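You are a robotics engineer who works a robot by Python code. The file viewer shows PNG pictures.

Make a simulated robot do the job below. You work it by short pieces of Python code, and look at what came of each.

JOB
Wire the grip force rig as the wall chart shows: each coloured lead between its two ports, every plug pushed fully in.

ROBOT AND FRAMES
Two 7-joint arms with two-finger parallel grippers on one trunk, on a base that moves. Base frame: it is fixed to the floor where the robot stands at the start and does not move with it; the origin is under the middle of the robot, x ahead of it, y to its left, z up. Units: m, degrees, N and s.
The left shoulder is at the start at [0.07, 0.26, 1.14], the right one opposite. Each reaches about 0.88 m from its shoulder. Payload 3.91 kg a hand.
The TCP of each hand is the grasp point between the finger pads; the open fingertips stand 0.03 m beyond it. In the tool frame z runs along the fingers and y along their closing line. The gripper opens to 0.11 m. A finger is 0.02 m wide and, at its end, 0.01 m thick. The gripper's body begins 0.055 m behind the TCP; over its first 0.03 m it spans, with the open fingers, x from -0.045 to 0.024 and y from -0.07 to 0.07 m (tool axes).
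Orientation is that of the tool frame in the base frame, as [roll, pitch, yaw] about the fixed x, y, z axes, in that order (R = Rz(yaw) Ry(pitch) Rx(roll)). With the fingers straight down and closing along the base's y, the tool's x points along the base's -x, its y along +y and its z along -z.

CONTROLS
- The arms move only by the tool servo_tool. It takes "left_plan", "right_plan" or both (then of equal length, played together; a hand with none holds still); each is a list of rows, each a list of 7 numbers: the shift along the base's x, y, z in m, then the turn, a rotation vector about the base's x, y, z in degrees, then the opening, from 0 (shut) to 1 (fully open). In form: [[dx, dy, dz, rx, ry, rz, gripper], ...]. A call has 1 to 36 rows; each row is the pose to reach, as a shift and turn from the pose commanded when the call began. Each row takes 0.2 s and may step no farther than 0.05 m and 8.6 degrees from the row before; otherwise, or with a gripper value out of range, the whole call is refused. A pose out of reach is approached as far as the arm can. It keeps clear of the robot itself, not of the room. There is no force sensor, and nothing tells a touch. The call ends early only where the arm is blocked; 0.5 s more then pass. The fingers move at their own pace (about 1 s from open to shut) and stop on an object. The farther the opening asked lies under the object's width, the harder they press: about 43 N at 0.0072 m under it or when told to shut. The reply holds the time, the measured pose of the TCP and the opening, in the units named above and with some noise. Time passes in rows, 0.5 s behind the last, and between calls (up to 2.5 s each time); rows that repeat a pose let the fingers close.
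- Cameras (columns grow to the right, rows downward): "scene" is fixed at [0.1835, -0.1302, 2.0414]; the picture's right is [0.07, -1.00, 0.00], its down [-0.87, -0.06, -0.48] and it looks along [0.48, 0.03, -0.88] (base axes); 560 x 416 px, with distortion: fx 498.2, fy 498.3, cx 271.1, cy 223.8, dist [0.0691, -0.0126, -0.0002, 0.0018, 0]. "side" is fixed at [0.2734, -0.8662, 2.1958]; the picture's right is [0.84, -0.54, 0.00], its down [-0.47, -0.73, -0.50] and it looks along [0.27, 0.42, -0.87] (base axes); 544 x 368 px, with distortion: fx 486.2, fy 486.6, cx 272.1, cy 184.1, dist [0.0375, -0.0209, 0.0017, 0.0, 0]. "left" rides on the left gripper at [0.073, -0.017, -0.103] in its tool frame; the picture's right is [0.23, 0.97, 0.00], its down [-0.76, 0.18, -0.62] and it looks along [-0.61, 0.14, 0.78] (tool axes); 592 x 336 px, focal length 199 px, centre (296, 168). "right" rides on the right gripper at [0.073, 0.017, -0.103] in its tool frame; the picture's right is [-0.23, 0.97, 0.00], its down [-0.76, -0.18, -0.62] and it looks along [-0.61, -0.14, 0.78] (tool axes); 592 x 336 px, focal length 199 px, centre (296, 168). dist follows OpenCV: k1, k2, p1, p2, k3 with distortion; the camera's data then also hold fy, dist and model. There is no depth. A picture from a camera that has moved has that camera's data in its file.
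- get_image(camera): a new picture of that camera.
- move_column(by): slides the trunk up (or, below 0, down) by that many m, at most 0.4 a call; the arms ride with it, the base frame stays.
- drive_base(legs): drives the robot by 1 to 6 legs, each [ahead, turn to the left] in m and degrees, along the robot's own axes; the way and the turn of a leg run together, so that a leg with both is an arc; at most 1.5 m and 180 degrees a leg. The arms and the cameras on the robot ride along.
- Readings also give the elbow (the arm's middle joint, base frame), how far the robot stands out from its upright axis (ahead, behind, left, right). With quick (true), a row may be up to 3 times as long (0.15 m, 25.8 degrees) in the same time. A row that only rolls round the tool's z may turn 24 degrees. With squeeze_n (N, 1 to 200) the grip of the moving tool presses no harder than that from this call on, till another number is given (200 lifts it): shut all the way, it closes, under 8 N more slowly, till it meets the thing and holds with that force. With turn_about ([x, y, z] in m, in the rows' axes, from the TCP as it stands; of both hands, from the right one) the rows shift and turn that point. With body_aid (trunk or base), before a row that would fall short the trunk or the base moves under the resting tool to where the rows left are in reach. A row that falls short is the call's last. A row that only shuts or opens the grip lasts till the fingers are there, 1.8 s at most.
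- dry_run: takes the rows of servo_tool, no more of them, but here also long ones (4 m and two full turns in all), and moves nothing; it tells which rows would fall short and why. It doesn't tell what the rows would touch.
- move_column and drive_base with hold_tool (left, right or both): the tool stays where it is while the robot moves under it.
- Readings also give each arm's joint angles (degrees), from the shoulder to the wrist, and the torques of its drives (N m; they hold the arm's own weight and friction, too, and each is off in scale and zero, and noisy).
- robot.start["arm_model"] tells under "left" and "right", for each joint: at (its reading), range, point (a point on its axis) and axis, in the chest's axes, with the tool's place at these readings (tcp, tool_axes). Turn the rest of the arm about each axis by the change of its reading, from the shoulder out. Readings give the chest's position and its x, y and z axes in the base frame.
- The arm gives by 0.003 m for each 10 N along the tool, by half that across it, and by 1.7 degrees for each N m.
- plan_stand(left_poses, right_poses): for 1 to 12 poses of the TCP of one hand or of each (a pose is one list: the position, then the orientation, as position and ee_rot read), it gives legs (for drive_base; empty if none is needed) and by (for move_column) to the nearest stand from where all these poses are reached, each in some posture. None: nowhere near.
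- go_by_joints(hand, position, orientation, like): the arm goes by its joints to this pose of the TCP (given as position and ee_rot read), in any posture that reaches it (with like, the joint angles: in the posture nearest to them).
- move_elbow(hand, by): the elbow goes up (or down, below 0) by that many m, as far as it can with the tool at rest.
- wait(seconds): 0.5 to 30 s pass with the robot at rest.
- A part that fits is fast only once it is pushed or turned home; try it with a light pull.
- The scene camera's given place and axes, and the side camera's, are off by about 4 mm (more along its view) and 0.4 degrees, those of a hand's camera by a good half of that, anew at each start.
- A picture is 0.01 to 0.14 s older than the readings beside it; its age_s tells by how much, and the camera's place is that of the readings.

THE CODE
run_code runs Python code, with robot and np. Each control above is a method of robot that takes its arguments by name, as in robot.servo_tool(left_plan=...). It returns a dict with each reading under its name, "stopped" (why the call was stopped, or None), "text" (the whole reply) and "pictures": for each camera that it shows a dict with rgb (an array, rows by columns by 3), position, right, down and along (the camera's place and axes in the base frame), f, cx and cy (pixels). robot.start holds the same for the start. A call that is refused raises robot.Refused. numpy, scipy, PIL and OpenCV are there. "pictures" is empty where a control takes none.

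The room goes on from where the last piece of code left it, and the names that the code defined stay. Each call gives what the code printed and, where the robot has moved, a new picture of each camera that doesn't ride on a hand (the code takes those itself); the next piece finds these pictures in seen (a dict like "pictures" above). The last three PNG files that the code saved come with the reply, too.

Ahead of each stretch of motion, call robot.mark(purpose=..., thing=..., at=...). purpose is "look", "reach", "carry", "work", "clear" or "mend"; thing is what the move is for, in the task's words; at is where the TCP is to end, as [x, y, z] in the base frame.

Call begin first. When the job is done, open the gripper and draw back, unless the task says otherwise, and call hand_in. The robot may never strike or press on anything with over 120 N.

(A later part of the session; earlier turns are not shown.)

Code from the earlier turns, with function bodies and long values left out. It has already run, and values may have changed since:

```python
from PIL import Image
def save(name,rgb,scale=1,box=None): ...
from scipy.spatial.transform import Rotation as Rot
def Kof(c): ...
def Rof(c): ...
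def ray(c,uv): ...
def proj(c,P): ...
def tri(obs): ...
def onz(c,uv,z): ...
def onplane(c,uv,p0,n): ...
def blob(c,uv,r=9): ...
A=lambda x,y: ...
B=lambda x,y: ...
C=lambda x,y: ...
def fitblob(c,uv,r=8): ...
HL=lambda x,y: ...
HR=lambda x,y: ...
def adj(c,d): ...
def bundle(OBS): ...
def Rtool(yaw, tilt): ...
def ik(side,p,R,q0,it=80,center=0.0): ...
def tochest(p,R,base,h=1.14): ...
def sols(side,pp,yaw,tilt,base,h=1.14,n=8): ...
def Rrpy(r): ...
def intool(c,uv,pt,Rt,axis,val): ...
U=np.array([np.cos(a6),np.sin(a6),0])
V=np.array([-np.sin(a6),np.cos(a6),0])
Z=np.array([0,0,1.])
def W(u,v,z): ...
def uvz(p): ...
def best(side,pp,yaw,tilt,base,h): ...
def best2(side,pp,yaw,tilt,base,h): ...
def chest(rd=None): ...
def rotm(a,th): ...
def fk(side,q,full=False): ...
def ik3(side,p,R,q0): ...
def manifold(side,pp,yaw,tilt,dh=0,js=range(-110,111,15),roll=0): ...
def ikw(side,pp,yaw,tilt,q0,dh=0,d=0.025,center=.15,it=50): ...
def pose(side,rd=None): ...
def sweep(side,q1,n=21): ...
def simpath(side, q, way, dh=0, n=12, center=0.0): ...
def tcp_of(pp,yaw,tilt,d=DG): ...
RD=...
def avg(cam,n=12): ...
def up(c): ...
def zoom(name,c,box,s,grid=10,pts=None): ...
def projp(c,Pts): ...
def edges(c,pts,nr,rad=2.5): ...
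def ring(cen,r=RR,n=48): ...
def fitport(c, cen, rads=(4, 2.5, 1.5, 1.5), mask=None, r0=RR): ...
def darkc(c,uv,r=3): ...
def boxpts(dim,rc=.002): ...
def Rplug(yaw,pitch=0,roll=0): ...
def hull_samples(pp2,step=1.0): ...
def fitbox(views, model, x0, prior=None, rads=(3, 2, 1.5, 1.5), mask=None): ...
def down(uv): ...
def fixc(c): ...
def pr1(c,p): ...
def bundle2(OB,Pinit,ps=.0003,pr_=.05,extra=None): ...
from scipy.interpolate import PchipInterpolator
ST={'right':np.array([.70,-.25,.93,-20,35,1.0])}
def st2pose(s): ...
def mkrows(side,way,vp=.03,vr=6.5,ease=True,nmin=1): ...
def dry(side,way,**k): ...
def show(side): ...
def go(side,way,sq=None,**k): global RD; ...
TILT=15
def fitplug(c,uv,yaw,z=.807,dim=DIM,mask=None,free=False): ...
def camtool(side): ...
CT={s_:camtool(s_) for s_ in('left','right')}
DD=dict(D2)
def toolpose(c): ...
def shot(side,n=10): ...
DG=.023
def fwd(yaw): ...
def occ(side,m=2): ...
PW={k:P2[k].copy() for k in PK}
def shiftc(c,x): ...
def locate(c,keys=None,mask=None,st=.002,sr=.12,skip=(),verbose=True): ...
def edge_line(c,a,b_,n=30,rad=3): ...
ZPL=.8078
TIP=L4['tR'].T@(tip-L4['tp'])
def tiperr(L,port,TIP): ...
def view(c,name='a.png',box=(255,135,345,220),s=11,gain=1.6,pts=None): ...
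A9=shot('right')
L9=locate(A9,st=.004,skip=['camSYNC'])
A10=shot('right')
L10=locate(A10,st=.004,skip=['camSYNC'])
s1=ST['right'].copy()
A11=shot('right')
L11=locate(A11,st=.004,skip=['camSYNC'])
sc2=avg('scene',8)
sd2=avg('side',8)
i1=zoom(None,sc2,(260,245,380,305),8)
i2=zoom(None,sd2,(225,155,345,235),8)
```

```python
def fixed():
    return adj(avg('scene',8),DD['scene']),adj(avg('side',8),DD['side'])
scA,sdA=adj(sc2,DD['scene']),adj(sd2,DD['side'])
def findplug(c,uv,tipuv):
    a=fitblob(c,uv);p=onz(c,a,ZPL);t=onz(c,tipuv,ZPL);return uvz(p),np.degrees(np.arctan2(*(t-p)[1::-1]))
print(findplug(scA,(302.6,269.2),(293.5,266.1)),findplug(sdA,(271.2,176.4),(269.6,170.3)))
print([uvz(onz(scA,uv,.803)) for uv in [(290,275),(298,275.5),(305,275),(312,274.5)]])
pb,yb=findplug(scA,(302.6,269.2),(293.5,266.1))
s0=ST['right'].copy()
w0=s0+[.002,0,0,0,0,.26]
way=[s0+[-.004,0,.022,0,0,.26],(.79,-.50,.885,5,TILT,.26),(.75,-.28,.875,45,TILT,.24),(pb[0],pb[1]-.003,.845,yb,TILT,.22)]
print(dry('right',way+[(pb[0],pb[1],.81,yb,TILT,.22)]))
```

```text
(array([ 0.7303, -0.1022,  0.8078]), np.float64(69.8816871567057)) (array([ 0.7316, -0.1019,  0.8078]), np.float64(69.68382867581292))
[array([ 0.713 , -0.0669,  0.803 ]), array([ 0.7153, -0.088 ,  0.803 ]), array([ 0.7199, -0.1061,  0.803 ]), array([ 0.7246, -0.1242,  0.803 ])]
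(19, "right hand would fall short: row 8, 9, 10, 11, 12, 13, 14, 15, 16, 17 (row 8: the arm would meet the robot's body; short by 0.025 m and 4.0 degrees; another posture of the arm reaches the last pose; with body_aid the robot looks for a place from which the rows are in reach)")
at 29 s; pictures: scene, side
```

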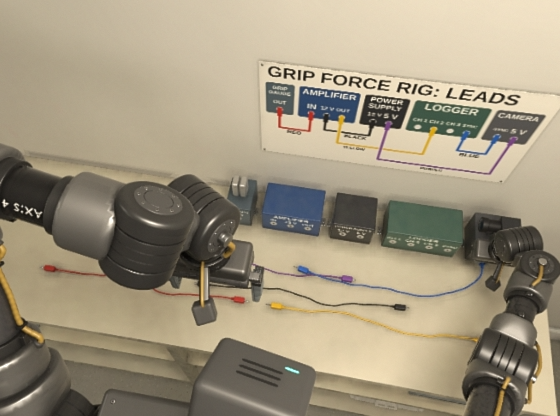

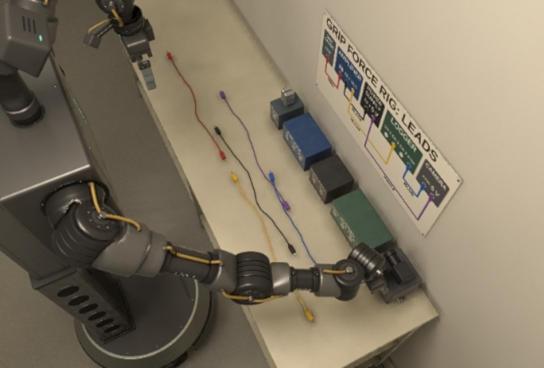

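```python
end=[(pb[0],pb[1]-.003,.845,yb,TILT,.22),(pb[0],pb[1],.81,yb,TILT,.22)]
first=s0+[-.004,0,.022,0,0,.26]
for mid in ([(.80,-.50,.875,-6,15,.26),(.79,-.25,.865,0,15,.24)],
            [(.80,-.50,.875,-10,20,.26),(.78,-.18,.86,-10,20,.24)],
            [(.79,-.50,.875,0,8,.26),(.77,-.2,.86,30,0,.24)],
            [(.80,-.50,.87,-6,25,.26),(.79,-.25,.86,10,30,.24),(.76,-.14,.85,40,25,.22)],
            [(.80,-.50,.87,-15,25,.26),(.79,-.25,.86,-20,30,.24),(.77,-.12,.85,20,25,.22)]):
    print(dry('right',[first]+mid+end))
for o in manifold('right',(.73,-.102,.845),70,15,js=range(-110,20,10)): print(o)
```

```text
(28, 'every row is in reach')
(33, 'every row is in reach')
(23, 'every row is in reach')
(24, 'every row is in reach')
(29, 'every row is in reach')
(-110, 30, array([  76,    7, -110,   65,  -50,    0,   74]))
(-100, 27, array([  72,    8, -100,   63,  -57,   -5,   68]))
(-90, 22, array([ 68,   8, -90,  61, -62, -11,  62]))
(-80, 17, array([ 64,   8, -80,  59, -67, -17,  56]))
(-70, 13, array([ 60,   7, -70,  57, -71, -24,  51]))
(-60, 9, array([ 56,   6, -60,  56, -75, -32,  46]))
(-50, 6, array([ 53,   4, -50,  54, -78, -40,  41]))
(-40, 4, array([ 50,   2, -40,  53, -80, -48,  36]))
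(-30, 3, array([ 47,  -1, -30,  52, -81, -57,  30]))
(-20, 2, array([ 44,  -3, -20,  52, -82, -66,  24]))
(-10, 5, array([ 28, -18, -10,  70,  28, -95, -87]))
(0, 6, array([ 28, -17,   0,  71, -18, -95, -51]))
at 29 s; pictures: scene, side
```

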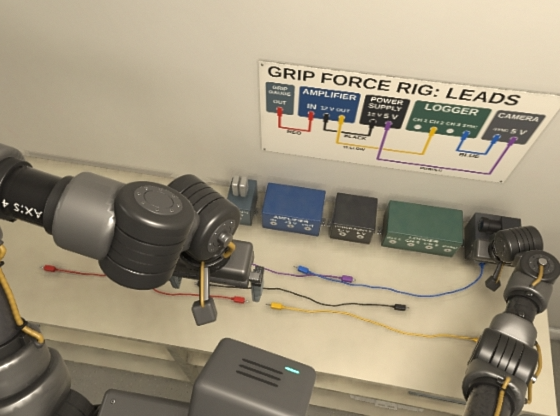

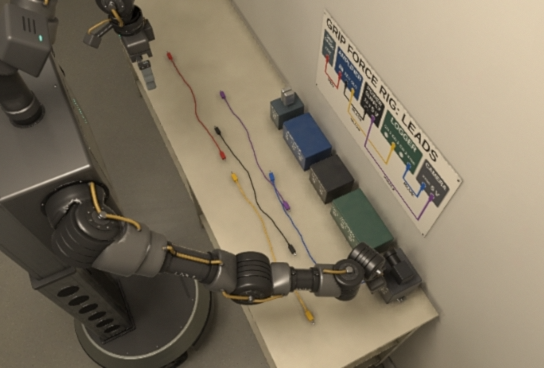

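```python
def rows_of(side,SS):
    p0_,R0=st2pose(ST[side]);rows=[]
    for s_ in SS:
        p,R=st2pose(np.array(s_));rows.append([float(x) for x in list(p-p0_)+list(Rot.from_matrix(R@R0.T).as_rotvec(degrees=True))+[np.clip(s_[5],0,1)]])
    return rows
def dryc(side,way,n=34):
    S_=np.array([ST[side]]+[np.array(w,float) for w in way])
    seg=[max(np.linalg.norm(b_[:3]-a[:3])/.03,np.hypot(b_[3]-a[3],b_[4]-a[4])/6.5,1.5) for a,b_ in zip(S_[:-1],S_[1:])]
    t=np.r_[0,np.cumsum(seg)];f=PchipInterpolator(t,S_);ts=np.unique(np.r_[t[1:],np.linspace(0,t[-1],n-len(way))[1:-1]])
    return robot.dry_run(**{side+'_plan':rows_of(side,f(ts))})['text']
def go(side,way,sq=None,pre=None,post=None,**k):
    # pre / post: a row that only works the fingers, ahead of / behind the way
    global RD
    rows=[]
    if pre is not None: ST[side][5]=pre;rows=[[0,0,0,0,0,0,float(pre)]]
    end=ST[side].copy()
    if len(way): r2,end=mkrows(side,way,**k);rows+=r2
    if post is not None: rows.append(rows[-1][:6]+[float(post)]);end=end.copy();end[5]=post
    kw={side+'_plan':rows}
    if sq: kw['squeeze_n']=sq
    RD=robot.servo_tool(**kw);ST[side]=end;show(side)
    if RD['stopped'] or 'short' in RD['text']: print(RD['text'])
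    return RD
mid=[(.795,-.50,.875,-4,12,.26),(.77,-.22,.86,28,8,.24),(pb[0]-.001,pb[1]-.003,.845,yb,10,.22)]
vL=PW['logSYNC']@V
rest=[(pb[0],pb[1],.812,yb,10,.22),(.735,-.12,.86,60,10,0),(.76,-.3,.87,20,10,0),(.79,vL,.845,-6,10,0),(.84,vL,.845,-6,10,0)]
tx=dryc('right',[first]+mid+rest);print(tx)
if 'short' not in tx:
    robot.mark(purpose='clear',thing='blue plug in camera SYNC',at=st2pose(first)[0].tolist())
    go('right',[first],pre=.26,vp=.015,ease=False)
    robot.mark(purpose='reach',thing='blue lead, second plug',at=st2pose(np.array(rest[0]))[0].tolist())
    go('right',mid);B1=shot('right');zoom('a.png',B1,(150,130,450,330),4);view(B1,'b.png',(250,170,340,260),gain=1.1)
```

```text
every row is in reach
right t 30.4 stopped None err uvz mm [ 0.5  0.4 -0.4] rot [-0.  -0.1 -0. ] grip 0.0287 q [44.0, 21.9, 12.2, 43.8, -45.7, -72.3, 22.6] tq [21.44, 7.03, 0.99, 6.73, 0.17, 0.35, -0.02] chest z 1.33
right t 34.8 stopped None err uvz mm [0.1 0.5 0. ] rot [0.1 0.1 0.2] grip 0.0246 q [40.8, -10.0, -5.1, 51.0, -73.9, -84.8, 8.0] tq [20.82, -4.71, 0.18, 6.55, 0.01, 0.28, -0.01] chest z 1.3306
cam-derived err uvz mm [-1.18  1.28 -1.85] rot [0.04 0.13 0.3 ]
at 35 s; pictures: scene, side, a.png, b.png
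```

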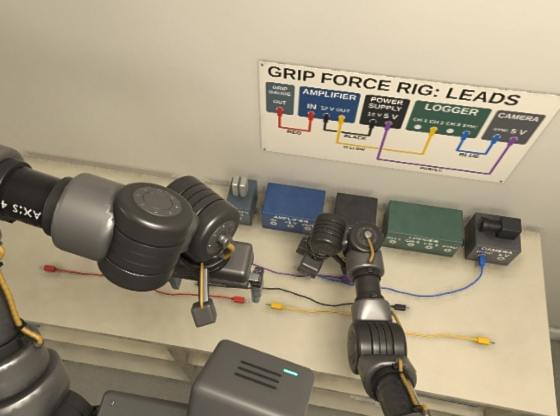

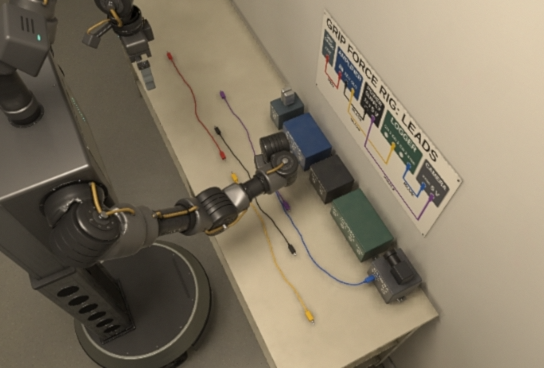

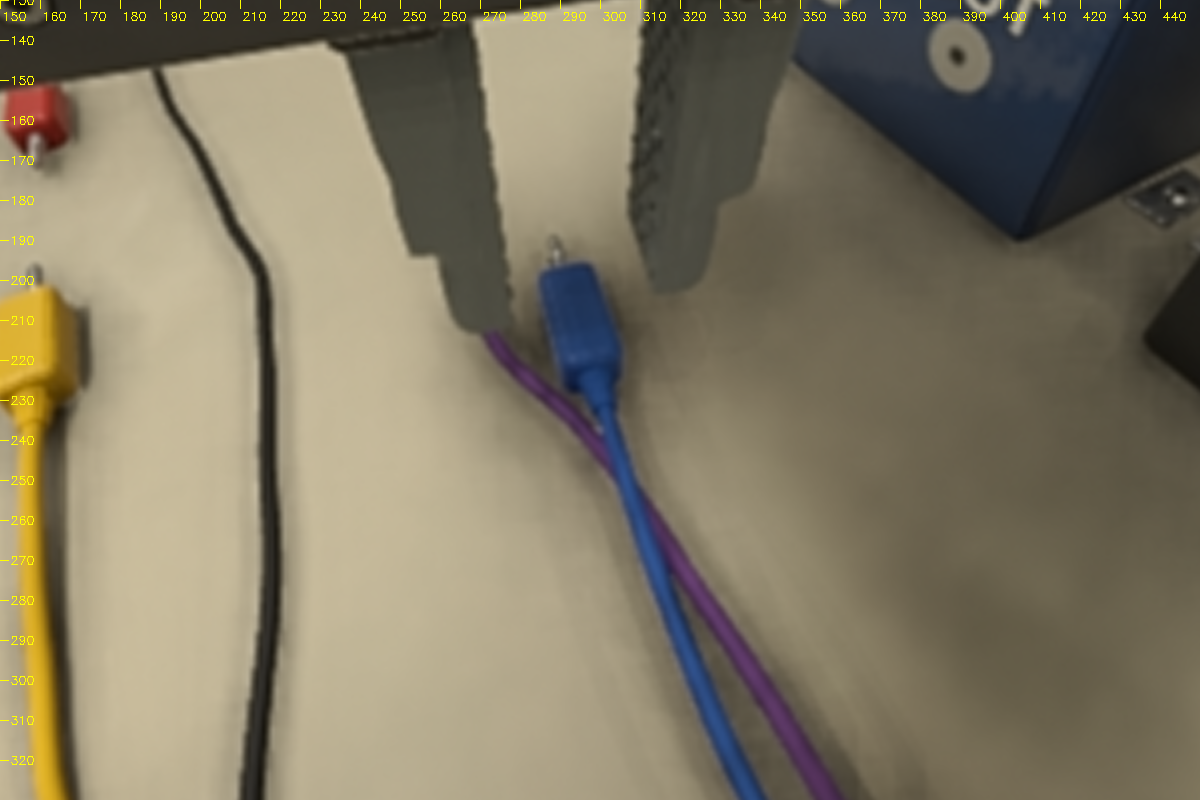

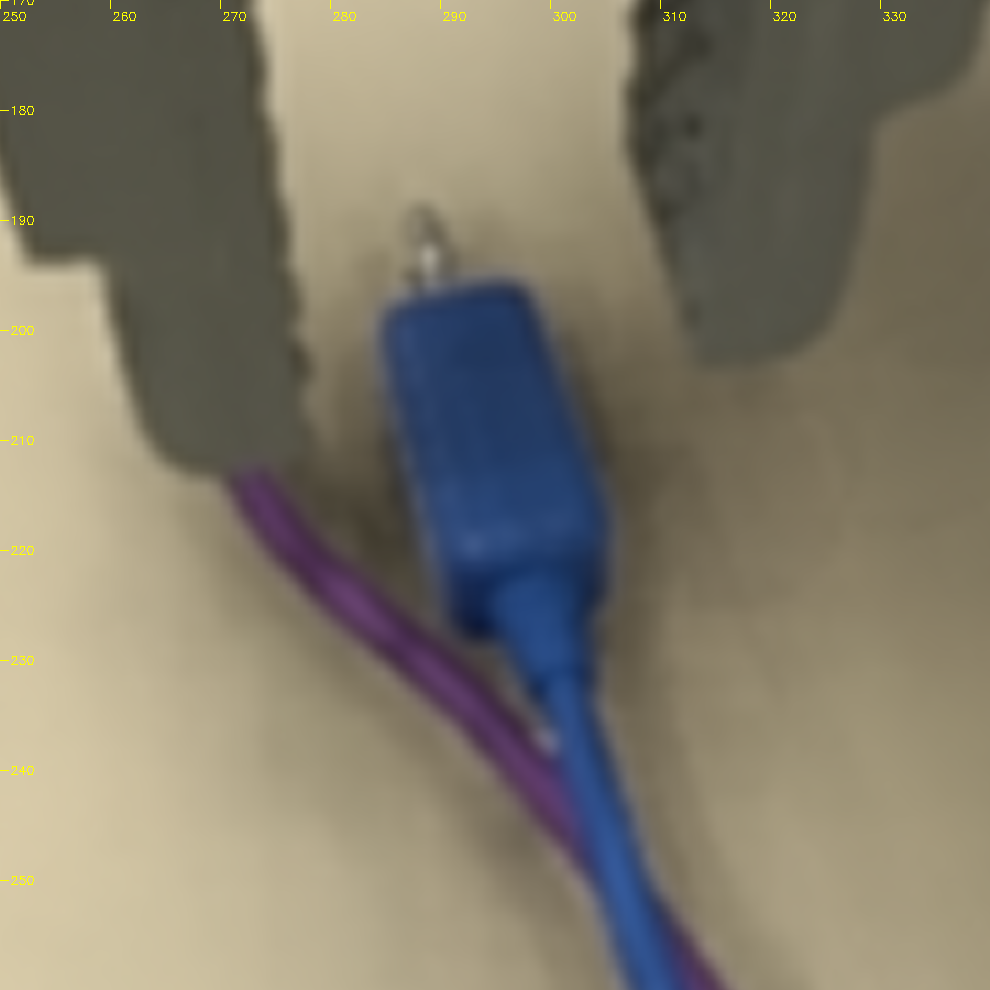

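```python
# pose of the hand camera from the commanded pose (less noisy), with the small constant offsets seen so far
def cmdcam(c):
    pc,Rc=st2pose(c['st']);ct=adj(CT[c['name']],DD[c['name']]);d=dict(c);d['position']=pc+Rc@ct['position']
    for k in('right','down','along'): d[k]=Rc@ct[k]
    d['tp'],d['tR']=pc,Rc;return d
C1=cmdcam(B1)
x,e,E=fitplug(C1,(294.5,211),70,z=ZPL);print(x,e);a=projp(C1,[x[0],x[1],x[3]])[0];pb=onz(C1,a,ZPL);print(uvz(pb))
tp_=onz(C1,(288.3,189.2),ZPL+.001);yb=np.degrees(np.arctan2(*(tp_-pb)[1::-1]));print('yaw by pin',yb,np.linalg.norm(tp_-pb))
f_=fwd(x[2]);l_=np.cross(Z,f_)
for uv in [(272.5,213),(276,219),(281,224.5),(289,231),(298,240)]:
    q_=onz(C1,uv,.8033)-pb;print('along',round(q_@f_*1000,1),'left',round(q_@l_*1000,1))
for uv in [(290,275),(283,274),(298,275.5)]:
    q_=onz(scA,uv,.8033)-W(.7303,-.1022,ZPL);print('scene: along',round(q_@f_*1000,1),'left',round(q_@l_*1000,1))
LB=locate(C1,keys=['ampOUT'],mask=np.zeros((336,592),bool),sr=.08,st=.001)
```

```text
[ 0.7196 -0.1721 72.3164  0.8099] 0.15448353463244757
[ 0.7343 -0.0945  0.8078]
yaw by pin 70.94933925011158 0.026761225617018342
along 7.2 left 19.7
along -0.2 left 17.8
along -7.0 left 14.6
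along -15.2 left 9.4
along -25.4 left 4.2
scene: along 31.0 left 24.3
scene: along 49.3 left 28.5
scene: along 10.8 left 17.7
locate: shift uvz mm [-0.02 -1.05 -2.31] rot [-0.02  0.01 -0.01] {'ampOUT': (60, 0.1)}
at 35 s; pictures: none, as the robot has not moved
```

```python
yb=71.8;g=uvz(pb-.0035*fwd(yb))
go('right',[(g[0],g[1],.8128,yb,10,.21)],vp=.012)
B2=shot('right');C2=cmdcam(B2)
x,e,E=fitplug(C2,(293,196),yb,z=ZPL);print(x,e);a=projp(C2,[x[0],x[1],x[3]])[0];p_=onz(C2,a,ZPL);print(a,uvz(p_),'in tool',C2['tR'].T@(p_-C2['tp']))
view(B2,box=(250,150,340,240),gain=1.2,pts=E);
```

```text
right t 36.1 stopped None err uvz mm [ 0.2 -1.   0.2] rot [-0.2  0.2  0. ] grip 0.0237 q [41.6, -7.7, -15.1, 45.5, -61.5, -75.1, -0.1] tq [20.56, -5.2, 0.95, 6.43, -0.02, 0.24, 0.0] chest z 1.3305
cam-derived err uvz mm [-0.3  -0.61 -0.98] rot [-0.11  0.02 -0.08]
[ 0.7184 -0.1728 76.3669  0.8102] 0.3161041264873887
[291.4816 195.805 ] [ 0.7332 -0.0949  0.8078] in tool [-0.002   0.0009  0.0284]
at 36 s; pictures: scene, side, a.png
```

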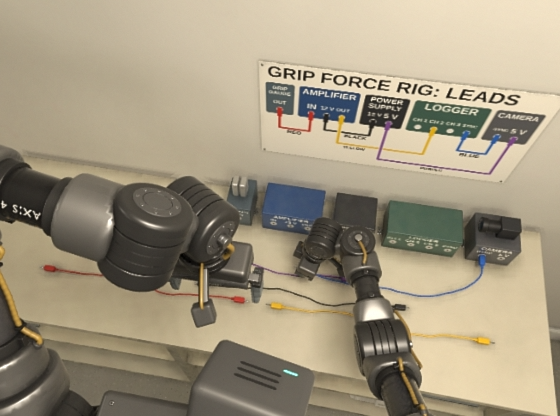

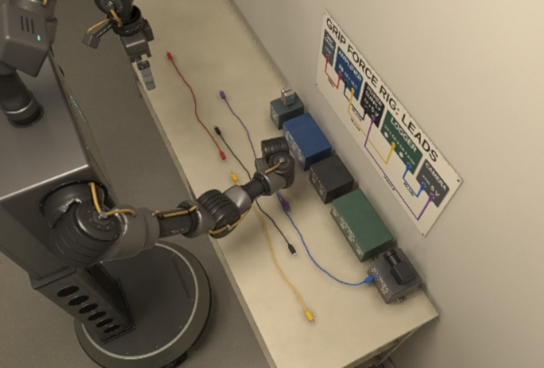

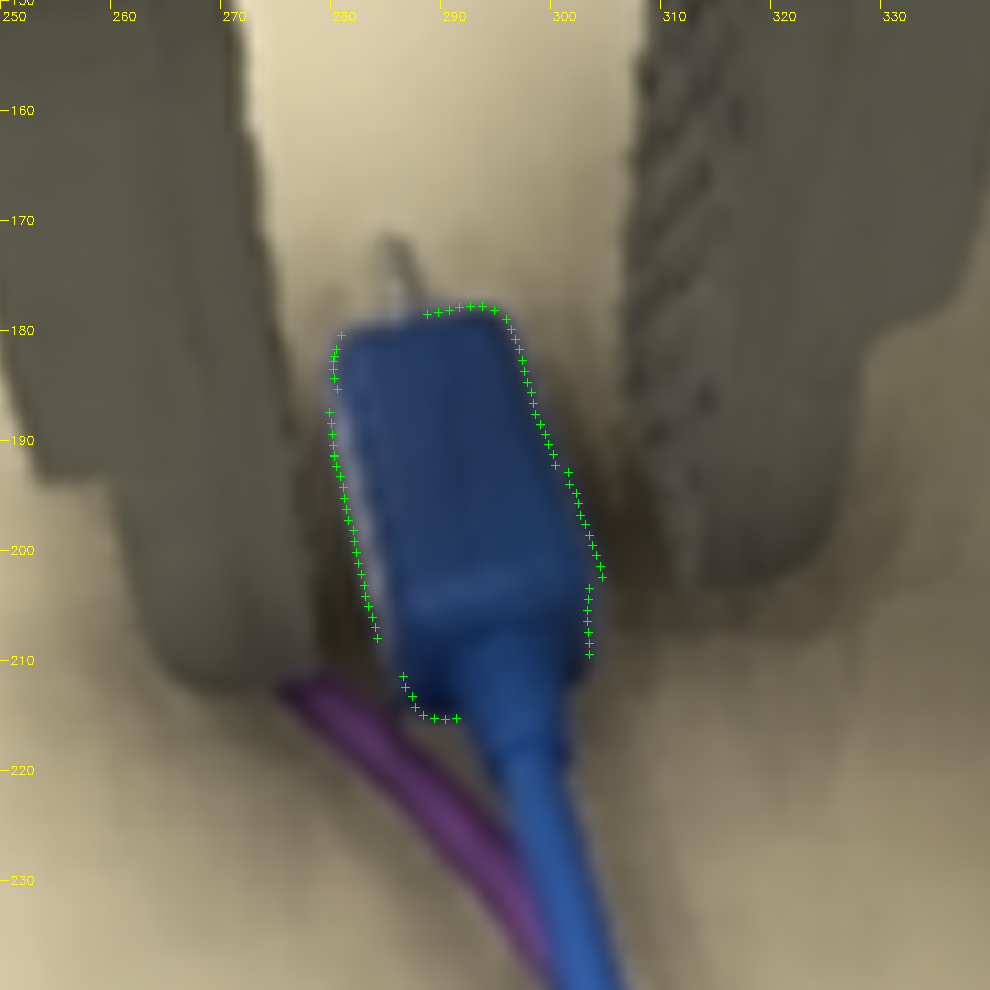

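```python
go('right',[],post=None,pre=0,sq=30)
B3=shot('right');C3=cmdcam(B3)
i1=view(B2,None,(270,160,320,225),10,1.3);i2=view(B3,None,(270,160,320,225),10,1.3);Image.fromarray(np.hstack([i1,i2])).save('a.png')
way=[(.733,-.105,.85,68,10,0),(.75,-.21,.885,42,10,0),(.775,-.37,.88,8,10,0),(.79,vL+.006,.855,-5,10,0),(.8035,vL+.0015,.8452,-6,10,0)]
print(dryc('right',way+[(.845,vL,.845,-6,10,0)]))
```

```text
right t 37.3 stopped None err uvz mm [-0.1 -0.7  0.1] rot [-0.2  0.2  0. ] grip 0.0129 q [41.6, -7.7, -15.1, 45.5, -61.5, -75.1, -0.1] tq [20.12, -4.82, 1.43, 6.54, -0.15, 0.16, 0.06] chest z 1.3305
cam-derived err uvz mm [-0.56 -0.37 -1.04] rot [-0.08  0.02 -0.05]
every row is in reach
at 37 s; pictures: scene, side, a.png
```

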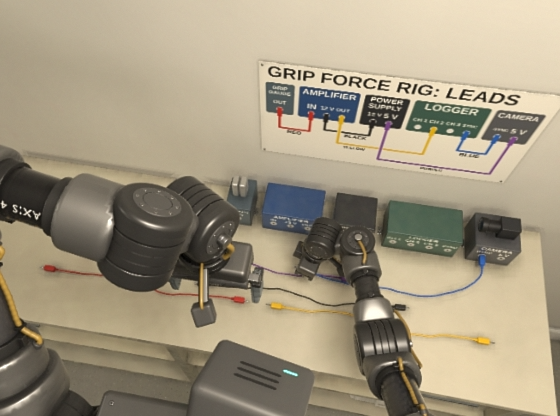

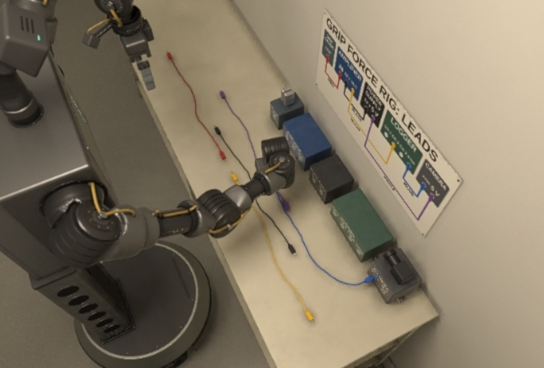

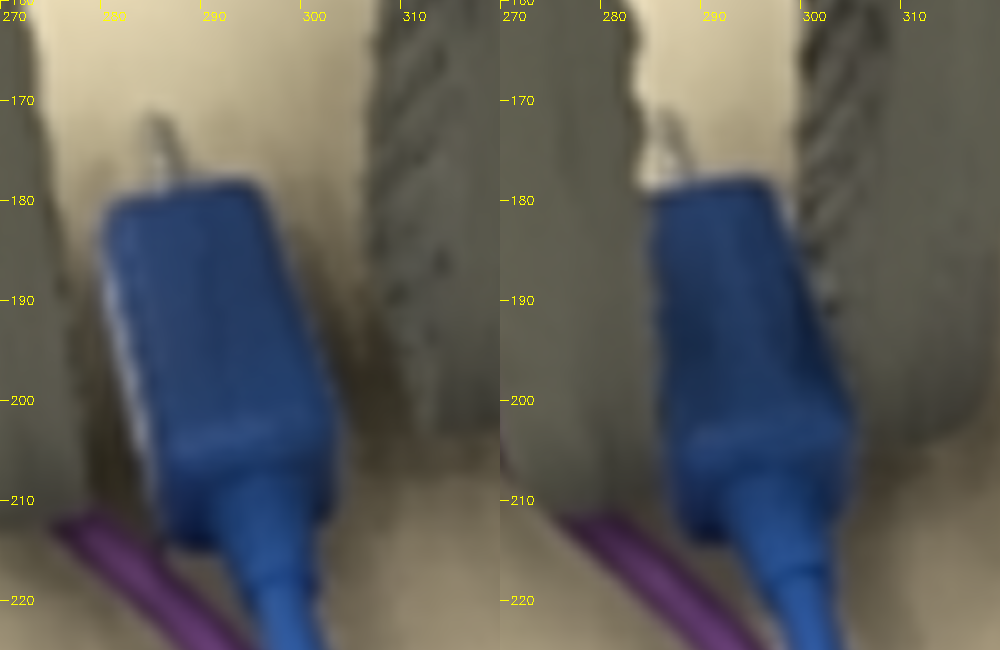

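```python
def tip_in_hand(c,uv,dz):
    C=shiftc(cmdcam(c),np.array([0,0,dz,0,0,0]));t=onz(C,uv,ZPL+.001)-.001*Z;T=C['tR'].T@(t-C['tp']);print('tip in tool',T);return T
TIP=tip_in_hand(B3,(286.3,171.2),-.00045);TIP[1]=-.0002
BIAS={'right':np.array([-.0014,-.0016,-.0009])}
def pre_state(side,port,TIP,tilt,gap=.007):
    R=Rtool(-6,tilt);tcp=PW[port]-gap*U-R@TIP;return np.r_[uvz(tcp+DG*R[:,2])-BIAS[side],-6,tilt,0]
sp=pre_state('right','logSYNC',TIP,10);print(sp)
way=[(.733,-.105,.85,68,10,0),(.75,-.21,.885,42,10,0),(.775,-.37,.88,8,10,0),(.792,sp[1]+.006,.855,-5,10,0),sp]
robot.mark(purpose='carry',thing='blue lead to logger SYNC',at=st2pose(sp)[0].tolist())
go('right',way)
def check(side,port,TIP,skip=(),st=.003,name='a.png'):
    A=shot(side);L=locate(A,st=st,skip=skip);e=tiperr(L,port,TIP);print('tip - port uvz mm',(e*1000).round(2),' hand - cmd',(uvz(L['tp']-st2pose(ST[side])[0])*1000).round(2))
    view(L,name,pts=projp(L,[PW[port],L['tp']+L['tR']@TIP]));return L,e
L,e_=check('right','logSYNC',TIP,skip=['camSYNC'])
```

```text
tip in tool [-0.0284 -0.0003  0.0326]
[ 0.8055 -0.46    0.8455 -6.     10.      0.    ]
right t 43.0 stopped None err uvz mm [-0.6 -0.3  0.5] rot [ 0.   0.1 -0.1] grip 0.013 q [68.4, 30.3, -84.7, 43.2, -62.4, -10.1, 99.1] tq [23.74, 3.74, 4.99, 0.55, 0.29, -0.06, 0.06] chest z 1.3282
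cam-derived err uvz mm [ 0.29  0.71 -1.3 ] rot [-0.1  -0.06 -0.07]
locate: shift uvz mm [-1.6  -1.55  0.23] rot [-0.03 -0.06 -0.09] {'logCH2': (60, 0.16), 'cam5': (60, 0.09), 'logCH3': (60, 0.12), 'logSYNC': (19, 0.37), 'logCH1': (60, 0.16)}
tip - port uvz mm [-6.78  0.44  0.01]  hand - cmd [-1.24 -1.02 -0.97]
at 43 s; pictures: scene, side, a.png
```

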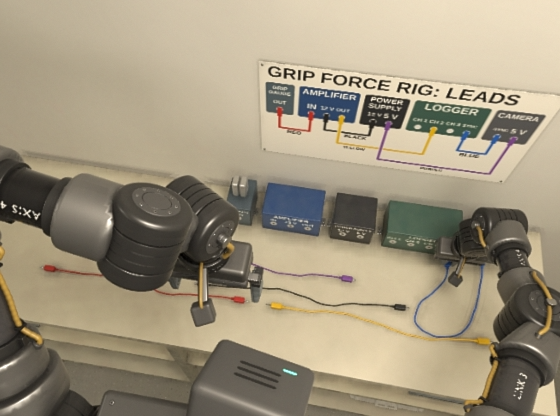

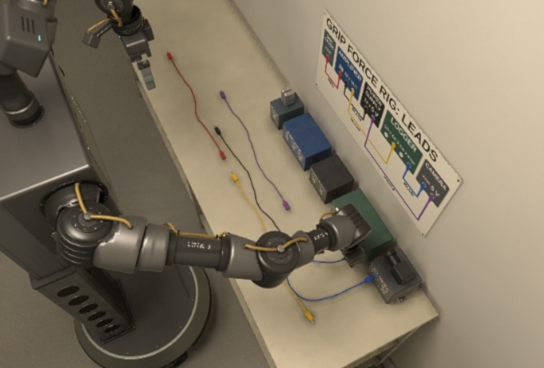

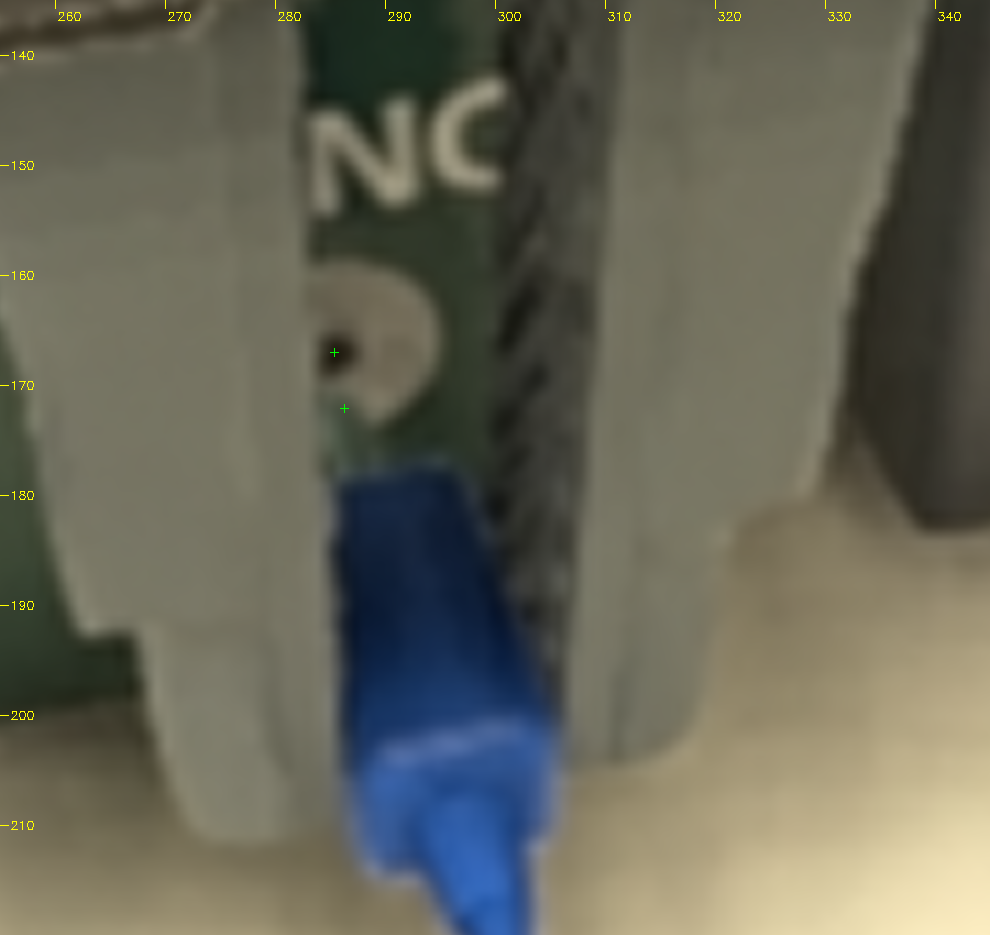

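```python
def enter(side,port,TIP,e,skip,name,dz=0,to=.008):
    s1=ST[side].copy();s1[:3]+=np.array([to,0,dz])-e
    robot.mark(purpose='work',thing=name,at=st2pose(s1+[.0134-to,0,0,0,0,0])[0].tolist())
    go(side,[s1],vp=.004,ease=False);return check(side,port,TIP,skip=skip,st=.004)
L,e_=enter('right','logSYNC',TIP,e_,['camSYNC','logSYNC'],'blue plug into logger SYNC',dz=-.0003)
```

```text
right t 44.2 stopped None err uvz mm [-1.7  0.2  0.4] rot [-0.1  0.2 -0. ] grip 0.013 q [69.5, 26.3, -86.1, 34.2, -61.9, -6.9, 95.1] tq [24.64, 2.74, 4.67, 0.13, 1.11, -0.1, 0.03] chest z 1.3282
cam-derived err uvz mm [-3.14  0.87 -0.56] rot [-0.06  0.17 -0.02]
locate: shift uvz mm [-0.28 -1.17 -0.25] rot [-0.13 -0.07 -0.11] {'logCH1': (60, 0.13), 'logCH3': (60, 0.13), 'logCH2': (60, 0.17), 'cam5': (60, 0.11)}
tip - port uvz mm [ 5.82  0.33 -0.12]  hand - cmd [-3.32 -0.66 -0.66]
at 44 s; pictures: scene, side, a.png
```

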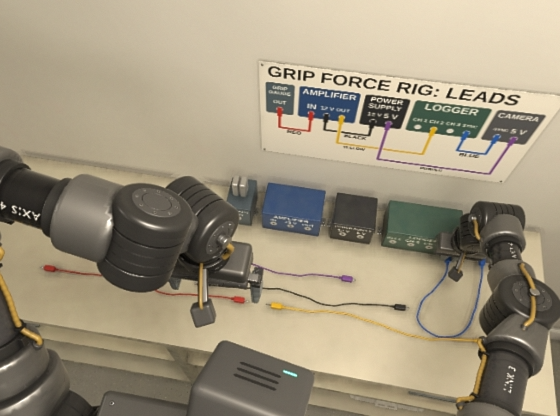

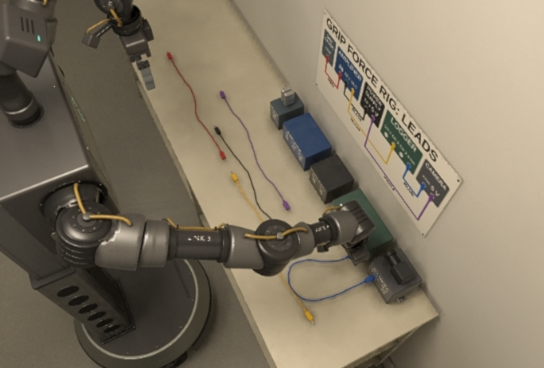

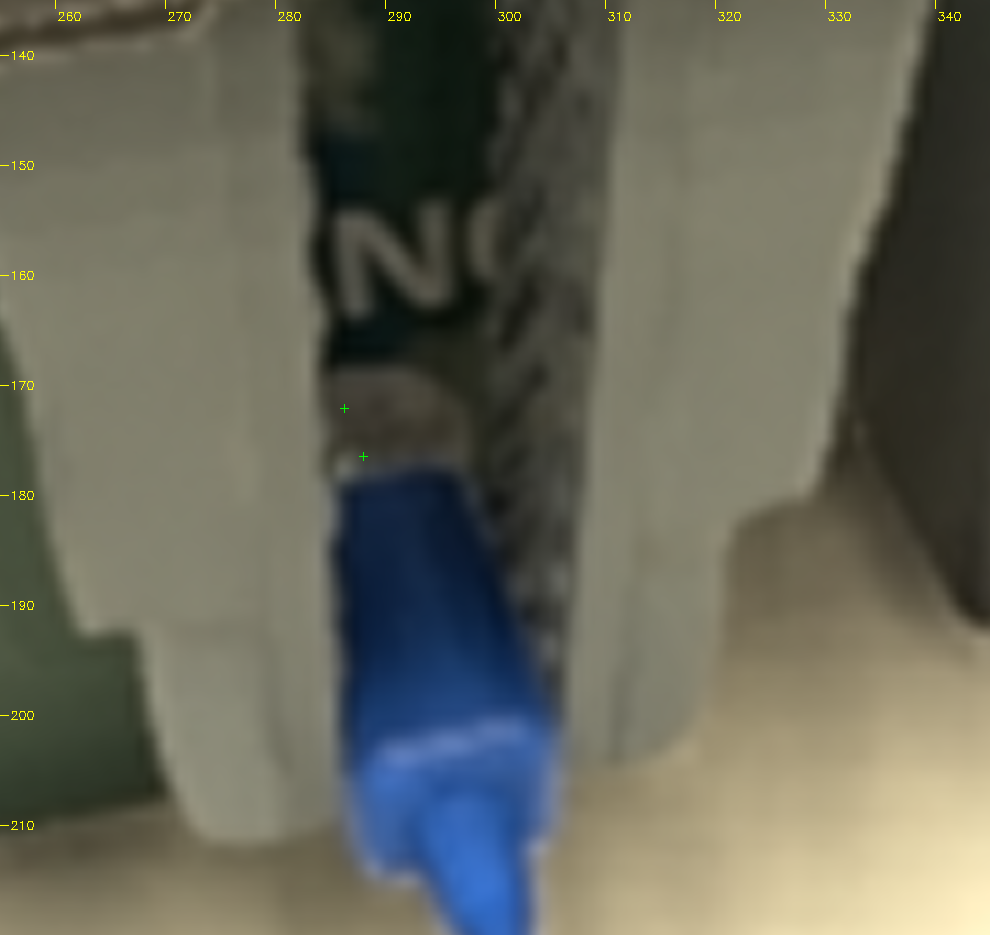

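```python
def press(side,port,TIP,skip,frm=.008,over=.011):
    s1=ST[side].copy();s1[0]+=.0134+over-frm
    tx=dry(side,[s1],vp=.005,ease=False)[1]
    if 'short' in tx: print(tx);return None,None
    go(side,[s1],vp=.005,ease=False);return check(side,port,TIP,skip=skip,st=.004,name='a.png')
def pull(side,port,TIP,skip,over=.011,by=.004):
    s1=ST[side].copy();s1[0]-=over+by
    go(side,[s1],vp=.006,ease=False);return check(side,port,TIP,skip=skip,st=.004,name='b.png')
sk=['camSYNC','logSYNC']
L,e_=press('right','logSYNC',TIP,sk)
if e_ is not None and e_[0]>.0125: L,e_=pull('right','logSYNC',TIP,sk)
```

```text
right t 45.5 stopped None err uvz mm [-10.1  -0.5   1.4] rot [ 0.1  1.  -0.1] grip 0.0129 q [71.2, 16.5, -95.6, 13.2, -61.1, 6.5, 89.5] tq [34.76, 1.48, 3.13, -2.5, 6.87, -0.79, 0.08] chest z 1.3286
cam-derived err uvz mm [-10.76   0.56   0.28] rot [0.29 1.03 0.06]
locate: shift uvz mm [-1.74 -0.94 -0.67] rot [-0.15 -0.08 -0.1 ] {'logCH1': (60, 0.14), 'logCH3': (60, 0.13), 'logCH2': (60, 0.13), 'cam5': (60, 0.1)}
tip - port uvz mm [12.75  0.4  -0.17]  hand - cmd [-12.37  -0.76  -0.2 ]
right t 46.6 stopped None err uvz mm [3.6 0.  0.1] rot [-0.2 -0.2 -0. ] grip 0.0129 q [65.5, 24.5, -66.7, 27.6, -64.0, -19.8, 82.0] tq [21.63, 1.75, 3.22, 1.76, -1.26, 0.43, -0.07] chest z 1.3303
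cam-derived err uvz mm [ 1.81 -0.19 -0.69] rot [-0.25 -0.34 -0.23]
locate: shift uvz mm [ 0.07  0.04 -0.27] rot [-0.12 -0.05 -0.03] {'logCH1': (60, 0.11), 'logCH3': (60, 0.12), 'logCH2': (60, 0.15), 'cam5': (60, 0.09)}
tip - port uvz mm [12.76  0.47  0.03]  hand - cmd [ 1.98 -0.38 -0.81]
at 47 s; pictures: scene, side, a.png, b.png
```

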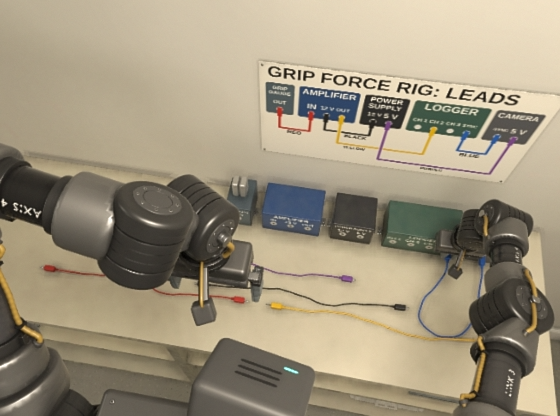

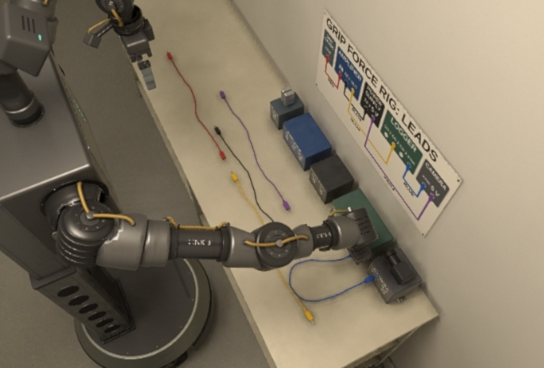

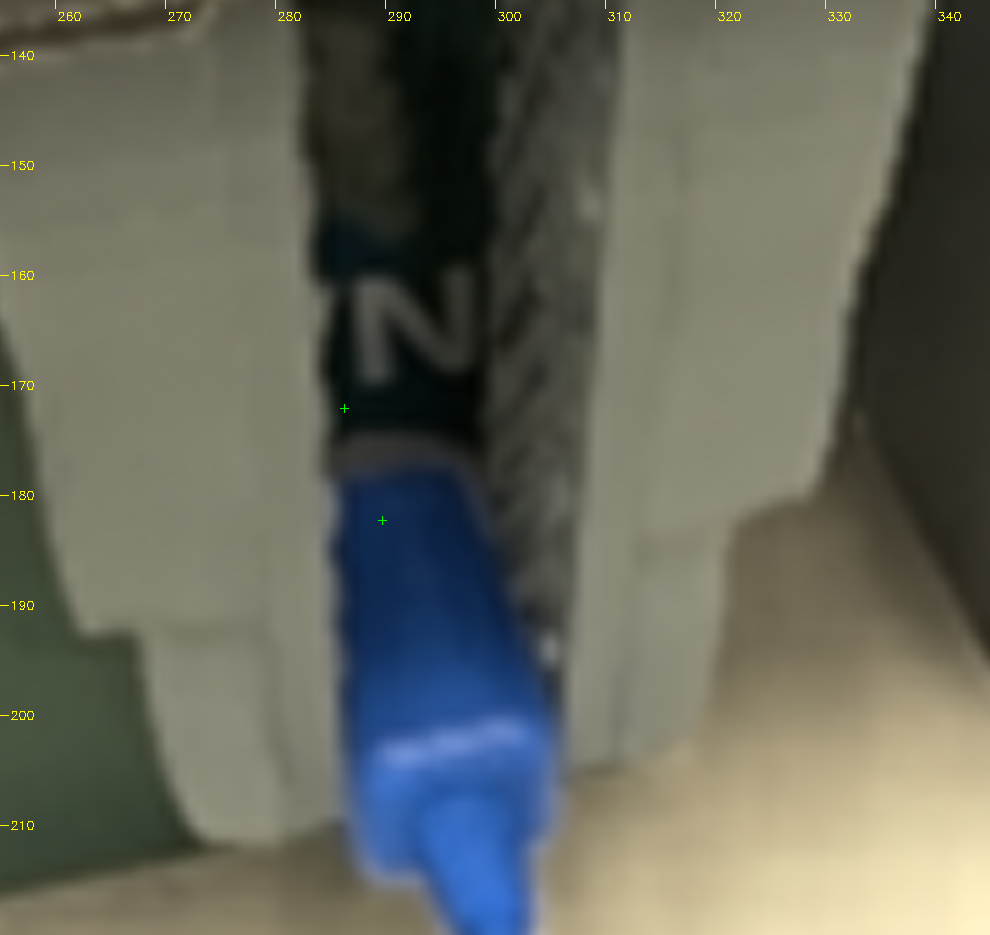

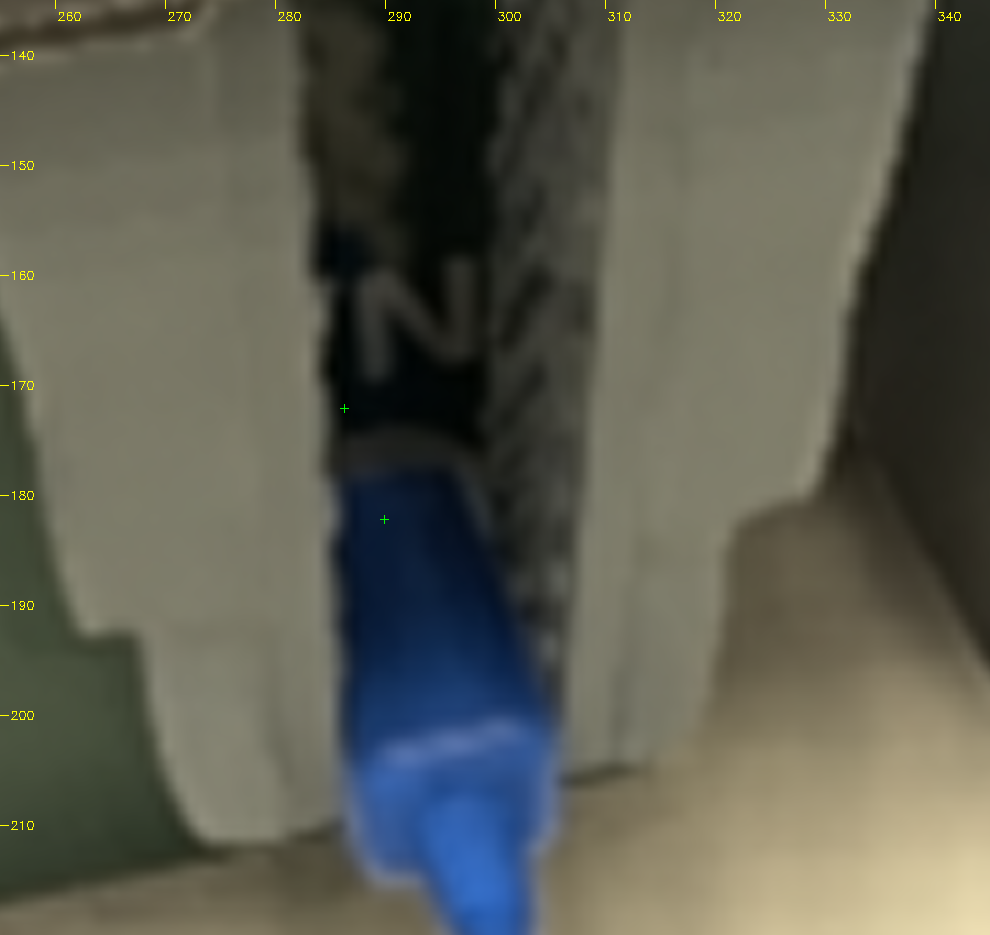

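```python
scA,sdA=fixed()
print(findplug(scA,(346.2,278.5),(354.8,279.6)),findplug(sdA,(286,205.4),(289.3,211)))
zoom('a.png',scA,(330,240,510,360),6)
s0=ST['right'].copy();first=s0+[-.002,0,.022,0,0,.26]
pp=np.array([.7275,-.2147]);yp=-97
v5=PW['cam5']@V
rest=[(pp[0],pp[1]+.002,.81,yp,15,.25),(.73,-.225,.84,-95,15,0),(.745,-.33,.875,-70,15,0),(.765,-.50,.88,-30,15,0),(.79,v5+.004,.865,-8,15,0),(.81,v5,.843,-6,15,0),(.84,v5,.843,-6,15,0)]
for mid in ([(.79,-.42,.875,-15,14,.26),(.75,-.28,.865,-60,15,.26)],
            [(.79,-.42,.875,-6,14,.26),(.76,-.26,.865,-30,15,.26)],
            [(.79,-.44,.875,-25,10,.26),(.76,-.33,.865,-80,10,.26)],
            [(.79,-.44,.875,-15,20,.26),(.74,-.30,.865,-50,25,.26)]):
    print(dryc('right',[first]+mid+[(pp[0],pp[1]+.002,.845,yp,15,.25)]+rest))
```

```text
(array([ 0.7272, -0.2138,  0.8078]), np.float64(-94.11575054704363)) (array([ 0.7272, -0.2155,  0.8078]), np.float64(-94.92698501356))
every row is in reach
every row is in reach
every row is in reach
every row is in reach
at 47 s; pictures: scene, side, a.png
```

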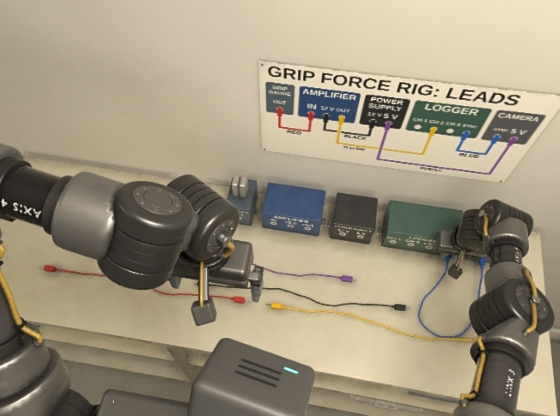

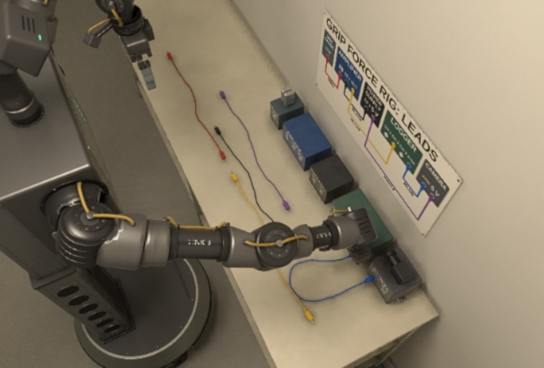

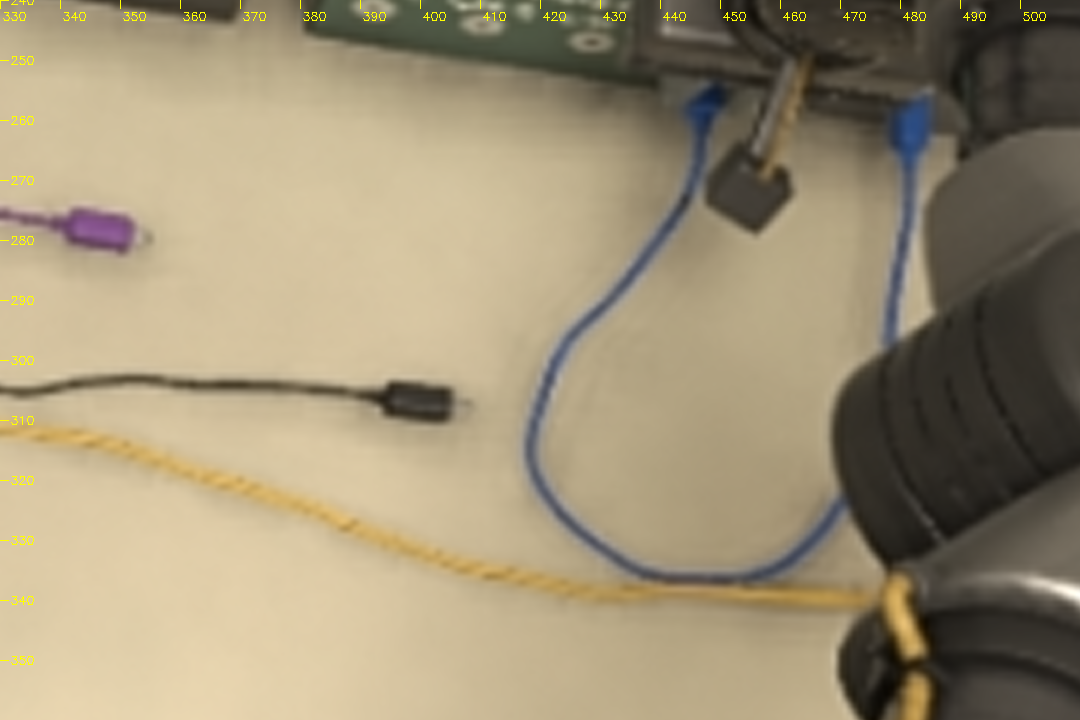

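```python
def release(side,thing,op=.26,d=(-.002,0,.022)):
    f=ST[side].copy();f[:3]+=d;f[5]=op
    robot.mark(purpose='clear',thing=thing,at=st2pose(f)[0].tolist())
    go(side,[f],pre=op,vp=.015,ease=False)
def hoverfit(side,yaw,pguess,name='a.png',mask=None):
    A=shot(side);C=cmdcam(A);C=shiftc(C,np.array([0,0,-.0006,0,0,0]))
    uv=projp(C,W(pguess[0],pguess[1],ZPL))[0]
    x,e,E=fitplug(C,uv,yaw,z=ZPL,mask=mask);a=projp(C,[x[0],x[1],x[3]])[0];p=onz(C,a,ZPL)
    print('fit',x,round(e,2),'px',a,'plug uv',uvz(p),'in tool',C['tR'].T@(p-C['tp']))
    tip=projp(C,p+.0268*fwd(x[2])+.001*Z)
    view(C,name,(int(a[0])-50,int(a[1])-45,int(a[0])+50,int(a[1])+45),10,1.2,pts=np.vstack([E,tip]));return C,p,x[2]
release('right','blue plug in logger SYNC')
yp=-95.5
robot.mark(purpose='reach',thing='purple lead, right plug',at=st2pose(np.array(rest[0]))[0].tolist())
go('right',[(.79,-.42,.875,-15,14,.26),(.75,-.28,.865,-60,15,.26),(.7275,-.2127,.84,yp,15,.26)])
C,p,yw=hoverfit('right',yp,pp)
```

```text
right t 48.0 stopped None err uvz mm [ 0.7  0.  -0.1] rot [-0.2  0.1 -0. ] grip 0.0288 q [65.9, 27.4, -65.1, 34.8, -68.4, -22.3, 86.3] tq [24.32, 2.81, 4.51, 1.83, 0.25, 0.14, -0.03] chest z 1.3297
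right t 53.5 stopped None err uvz mm [ 2.5  0.8 -0.1] rot [ 0.   0.1 -0.1] grip 0.0288 q [33.9, -2.8, -29.0, 66.9, -0.7, -104.9, 115.4] tq [18.58, -3.75, 1.42, 7.12, 0.23, 0.05, 0.06] chest z 1.3293
cam-derived err uvz mm [ 0.83 -0.47 -1.34] rot [-0.21  0.04 -0.17]
fit [  0.7011  -0.2895 -96.2114   0.8099] 0.16 px [294.9234 217.9073] plug uv [ 0.7273 -0.2164  0.8078] in tool [ 0.0047 -0.0002  0.0545]
at 53 s; pictures: scene, side, a.png
```

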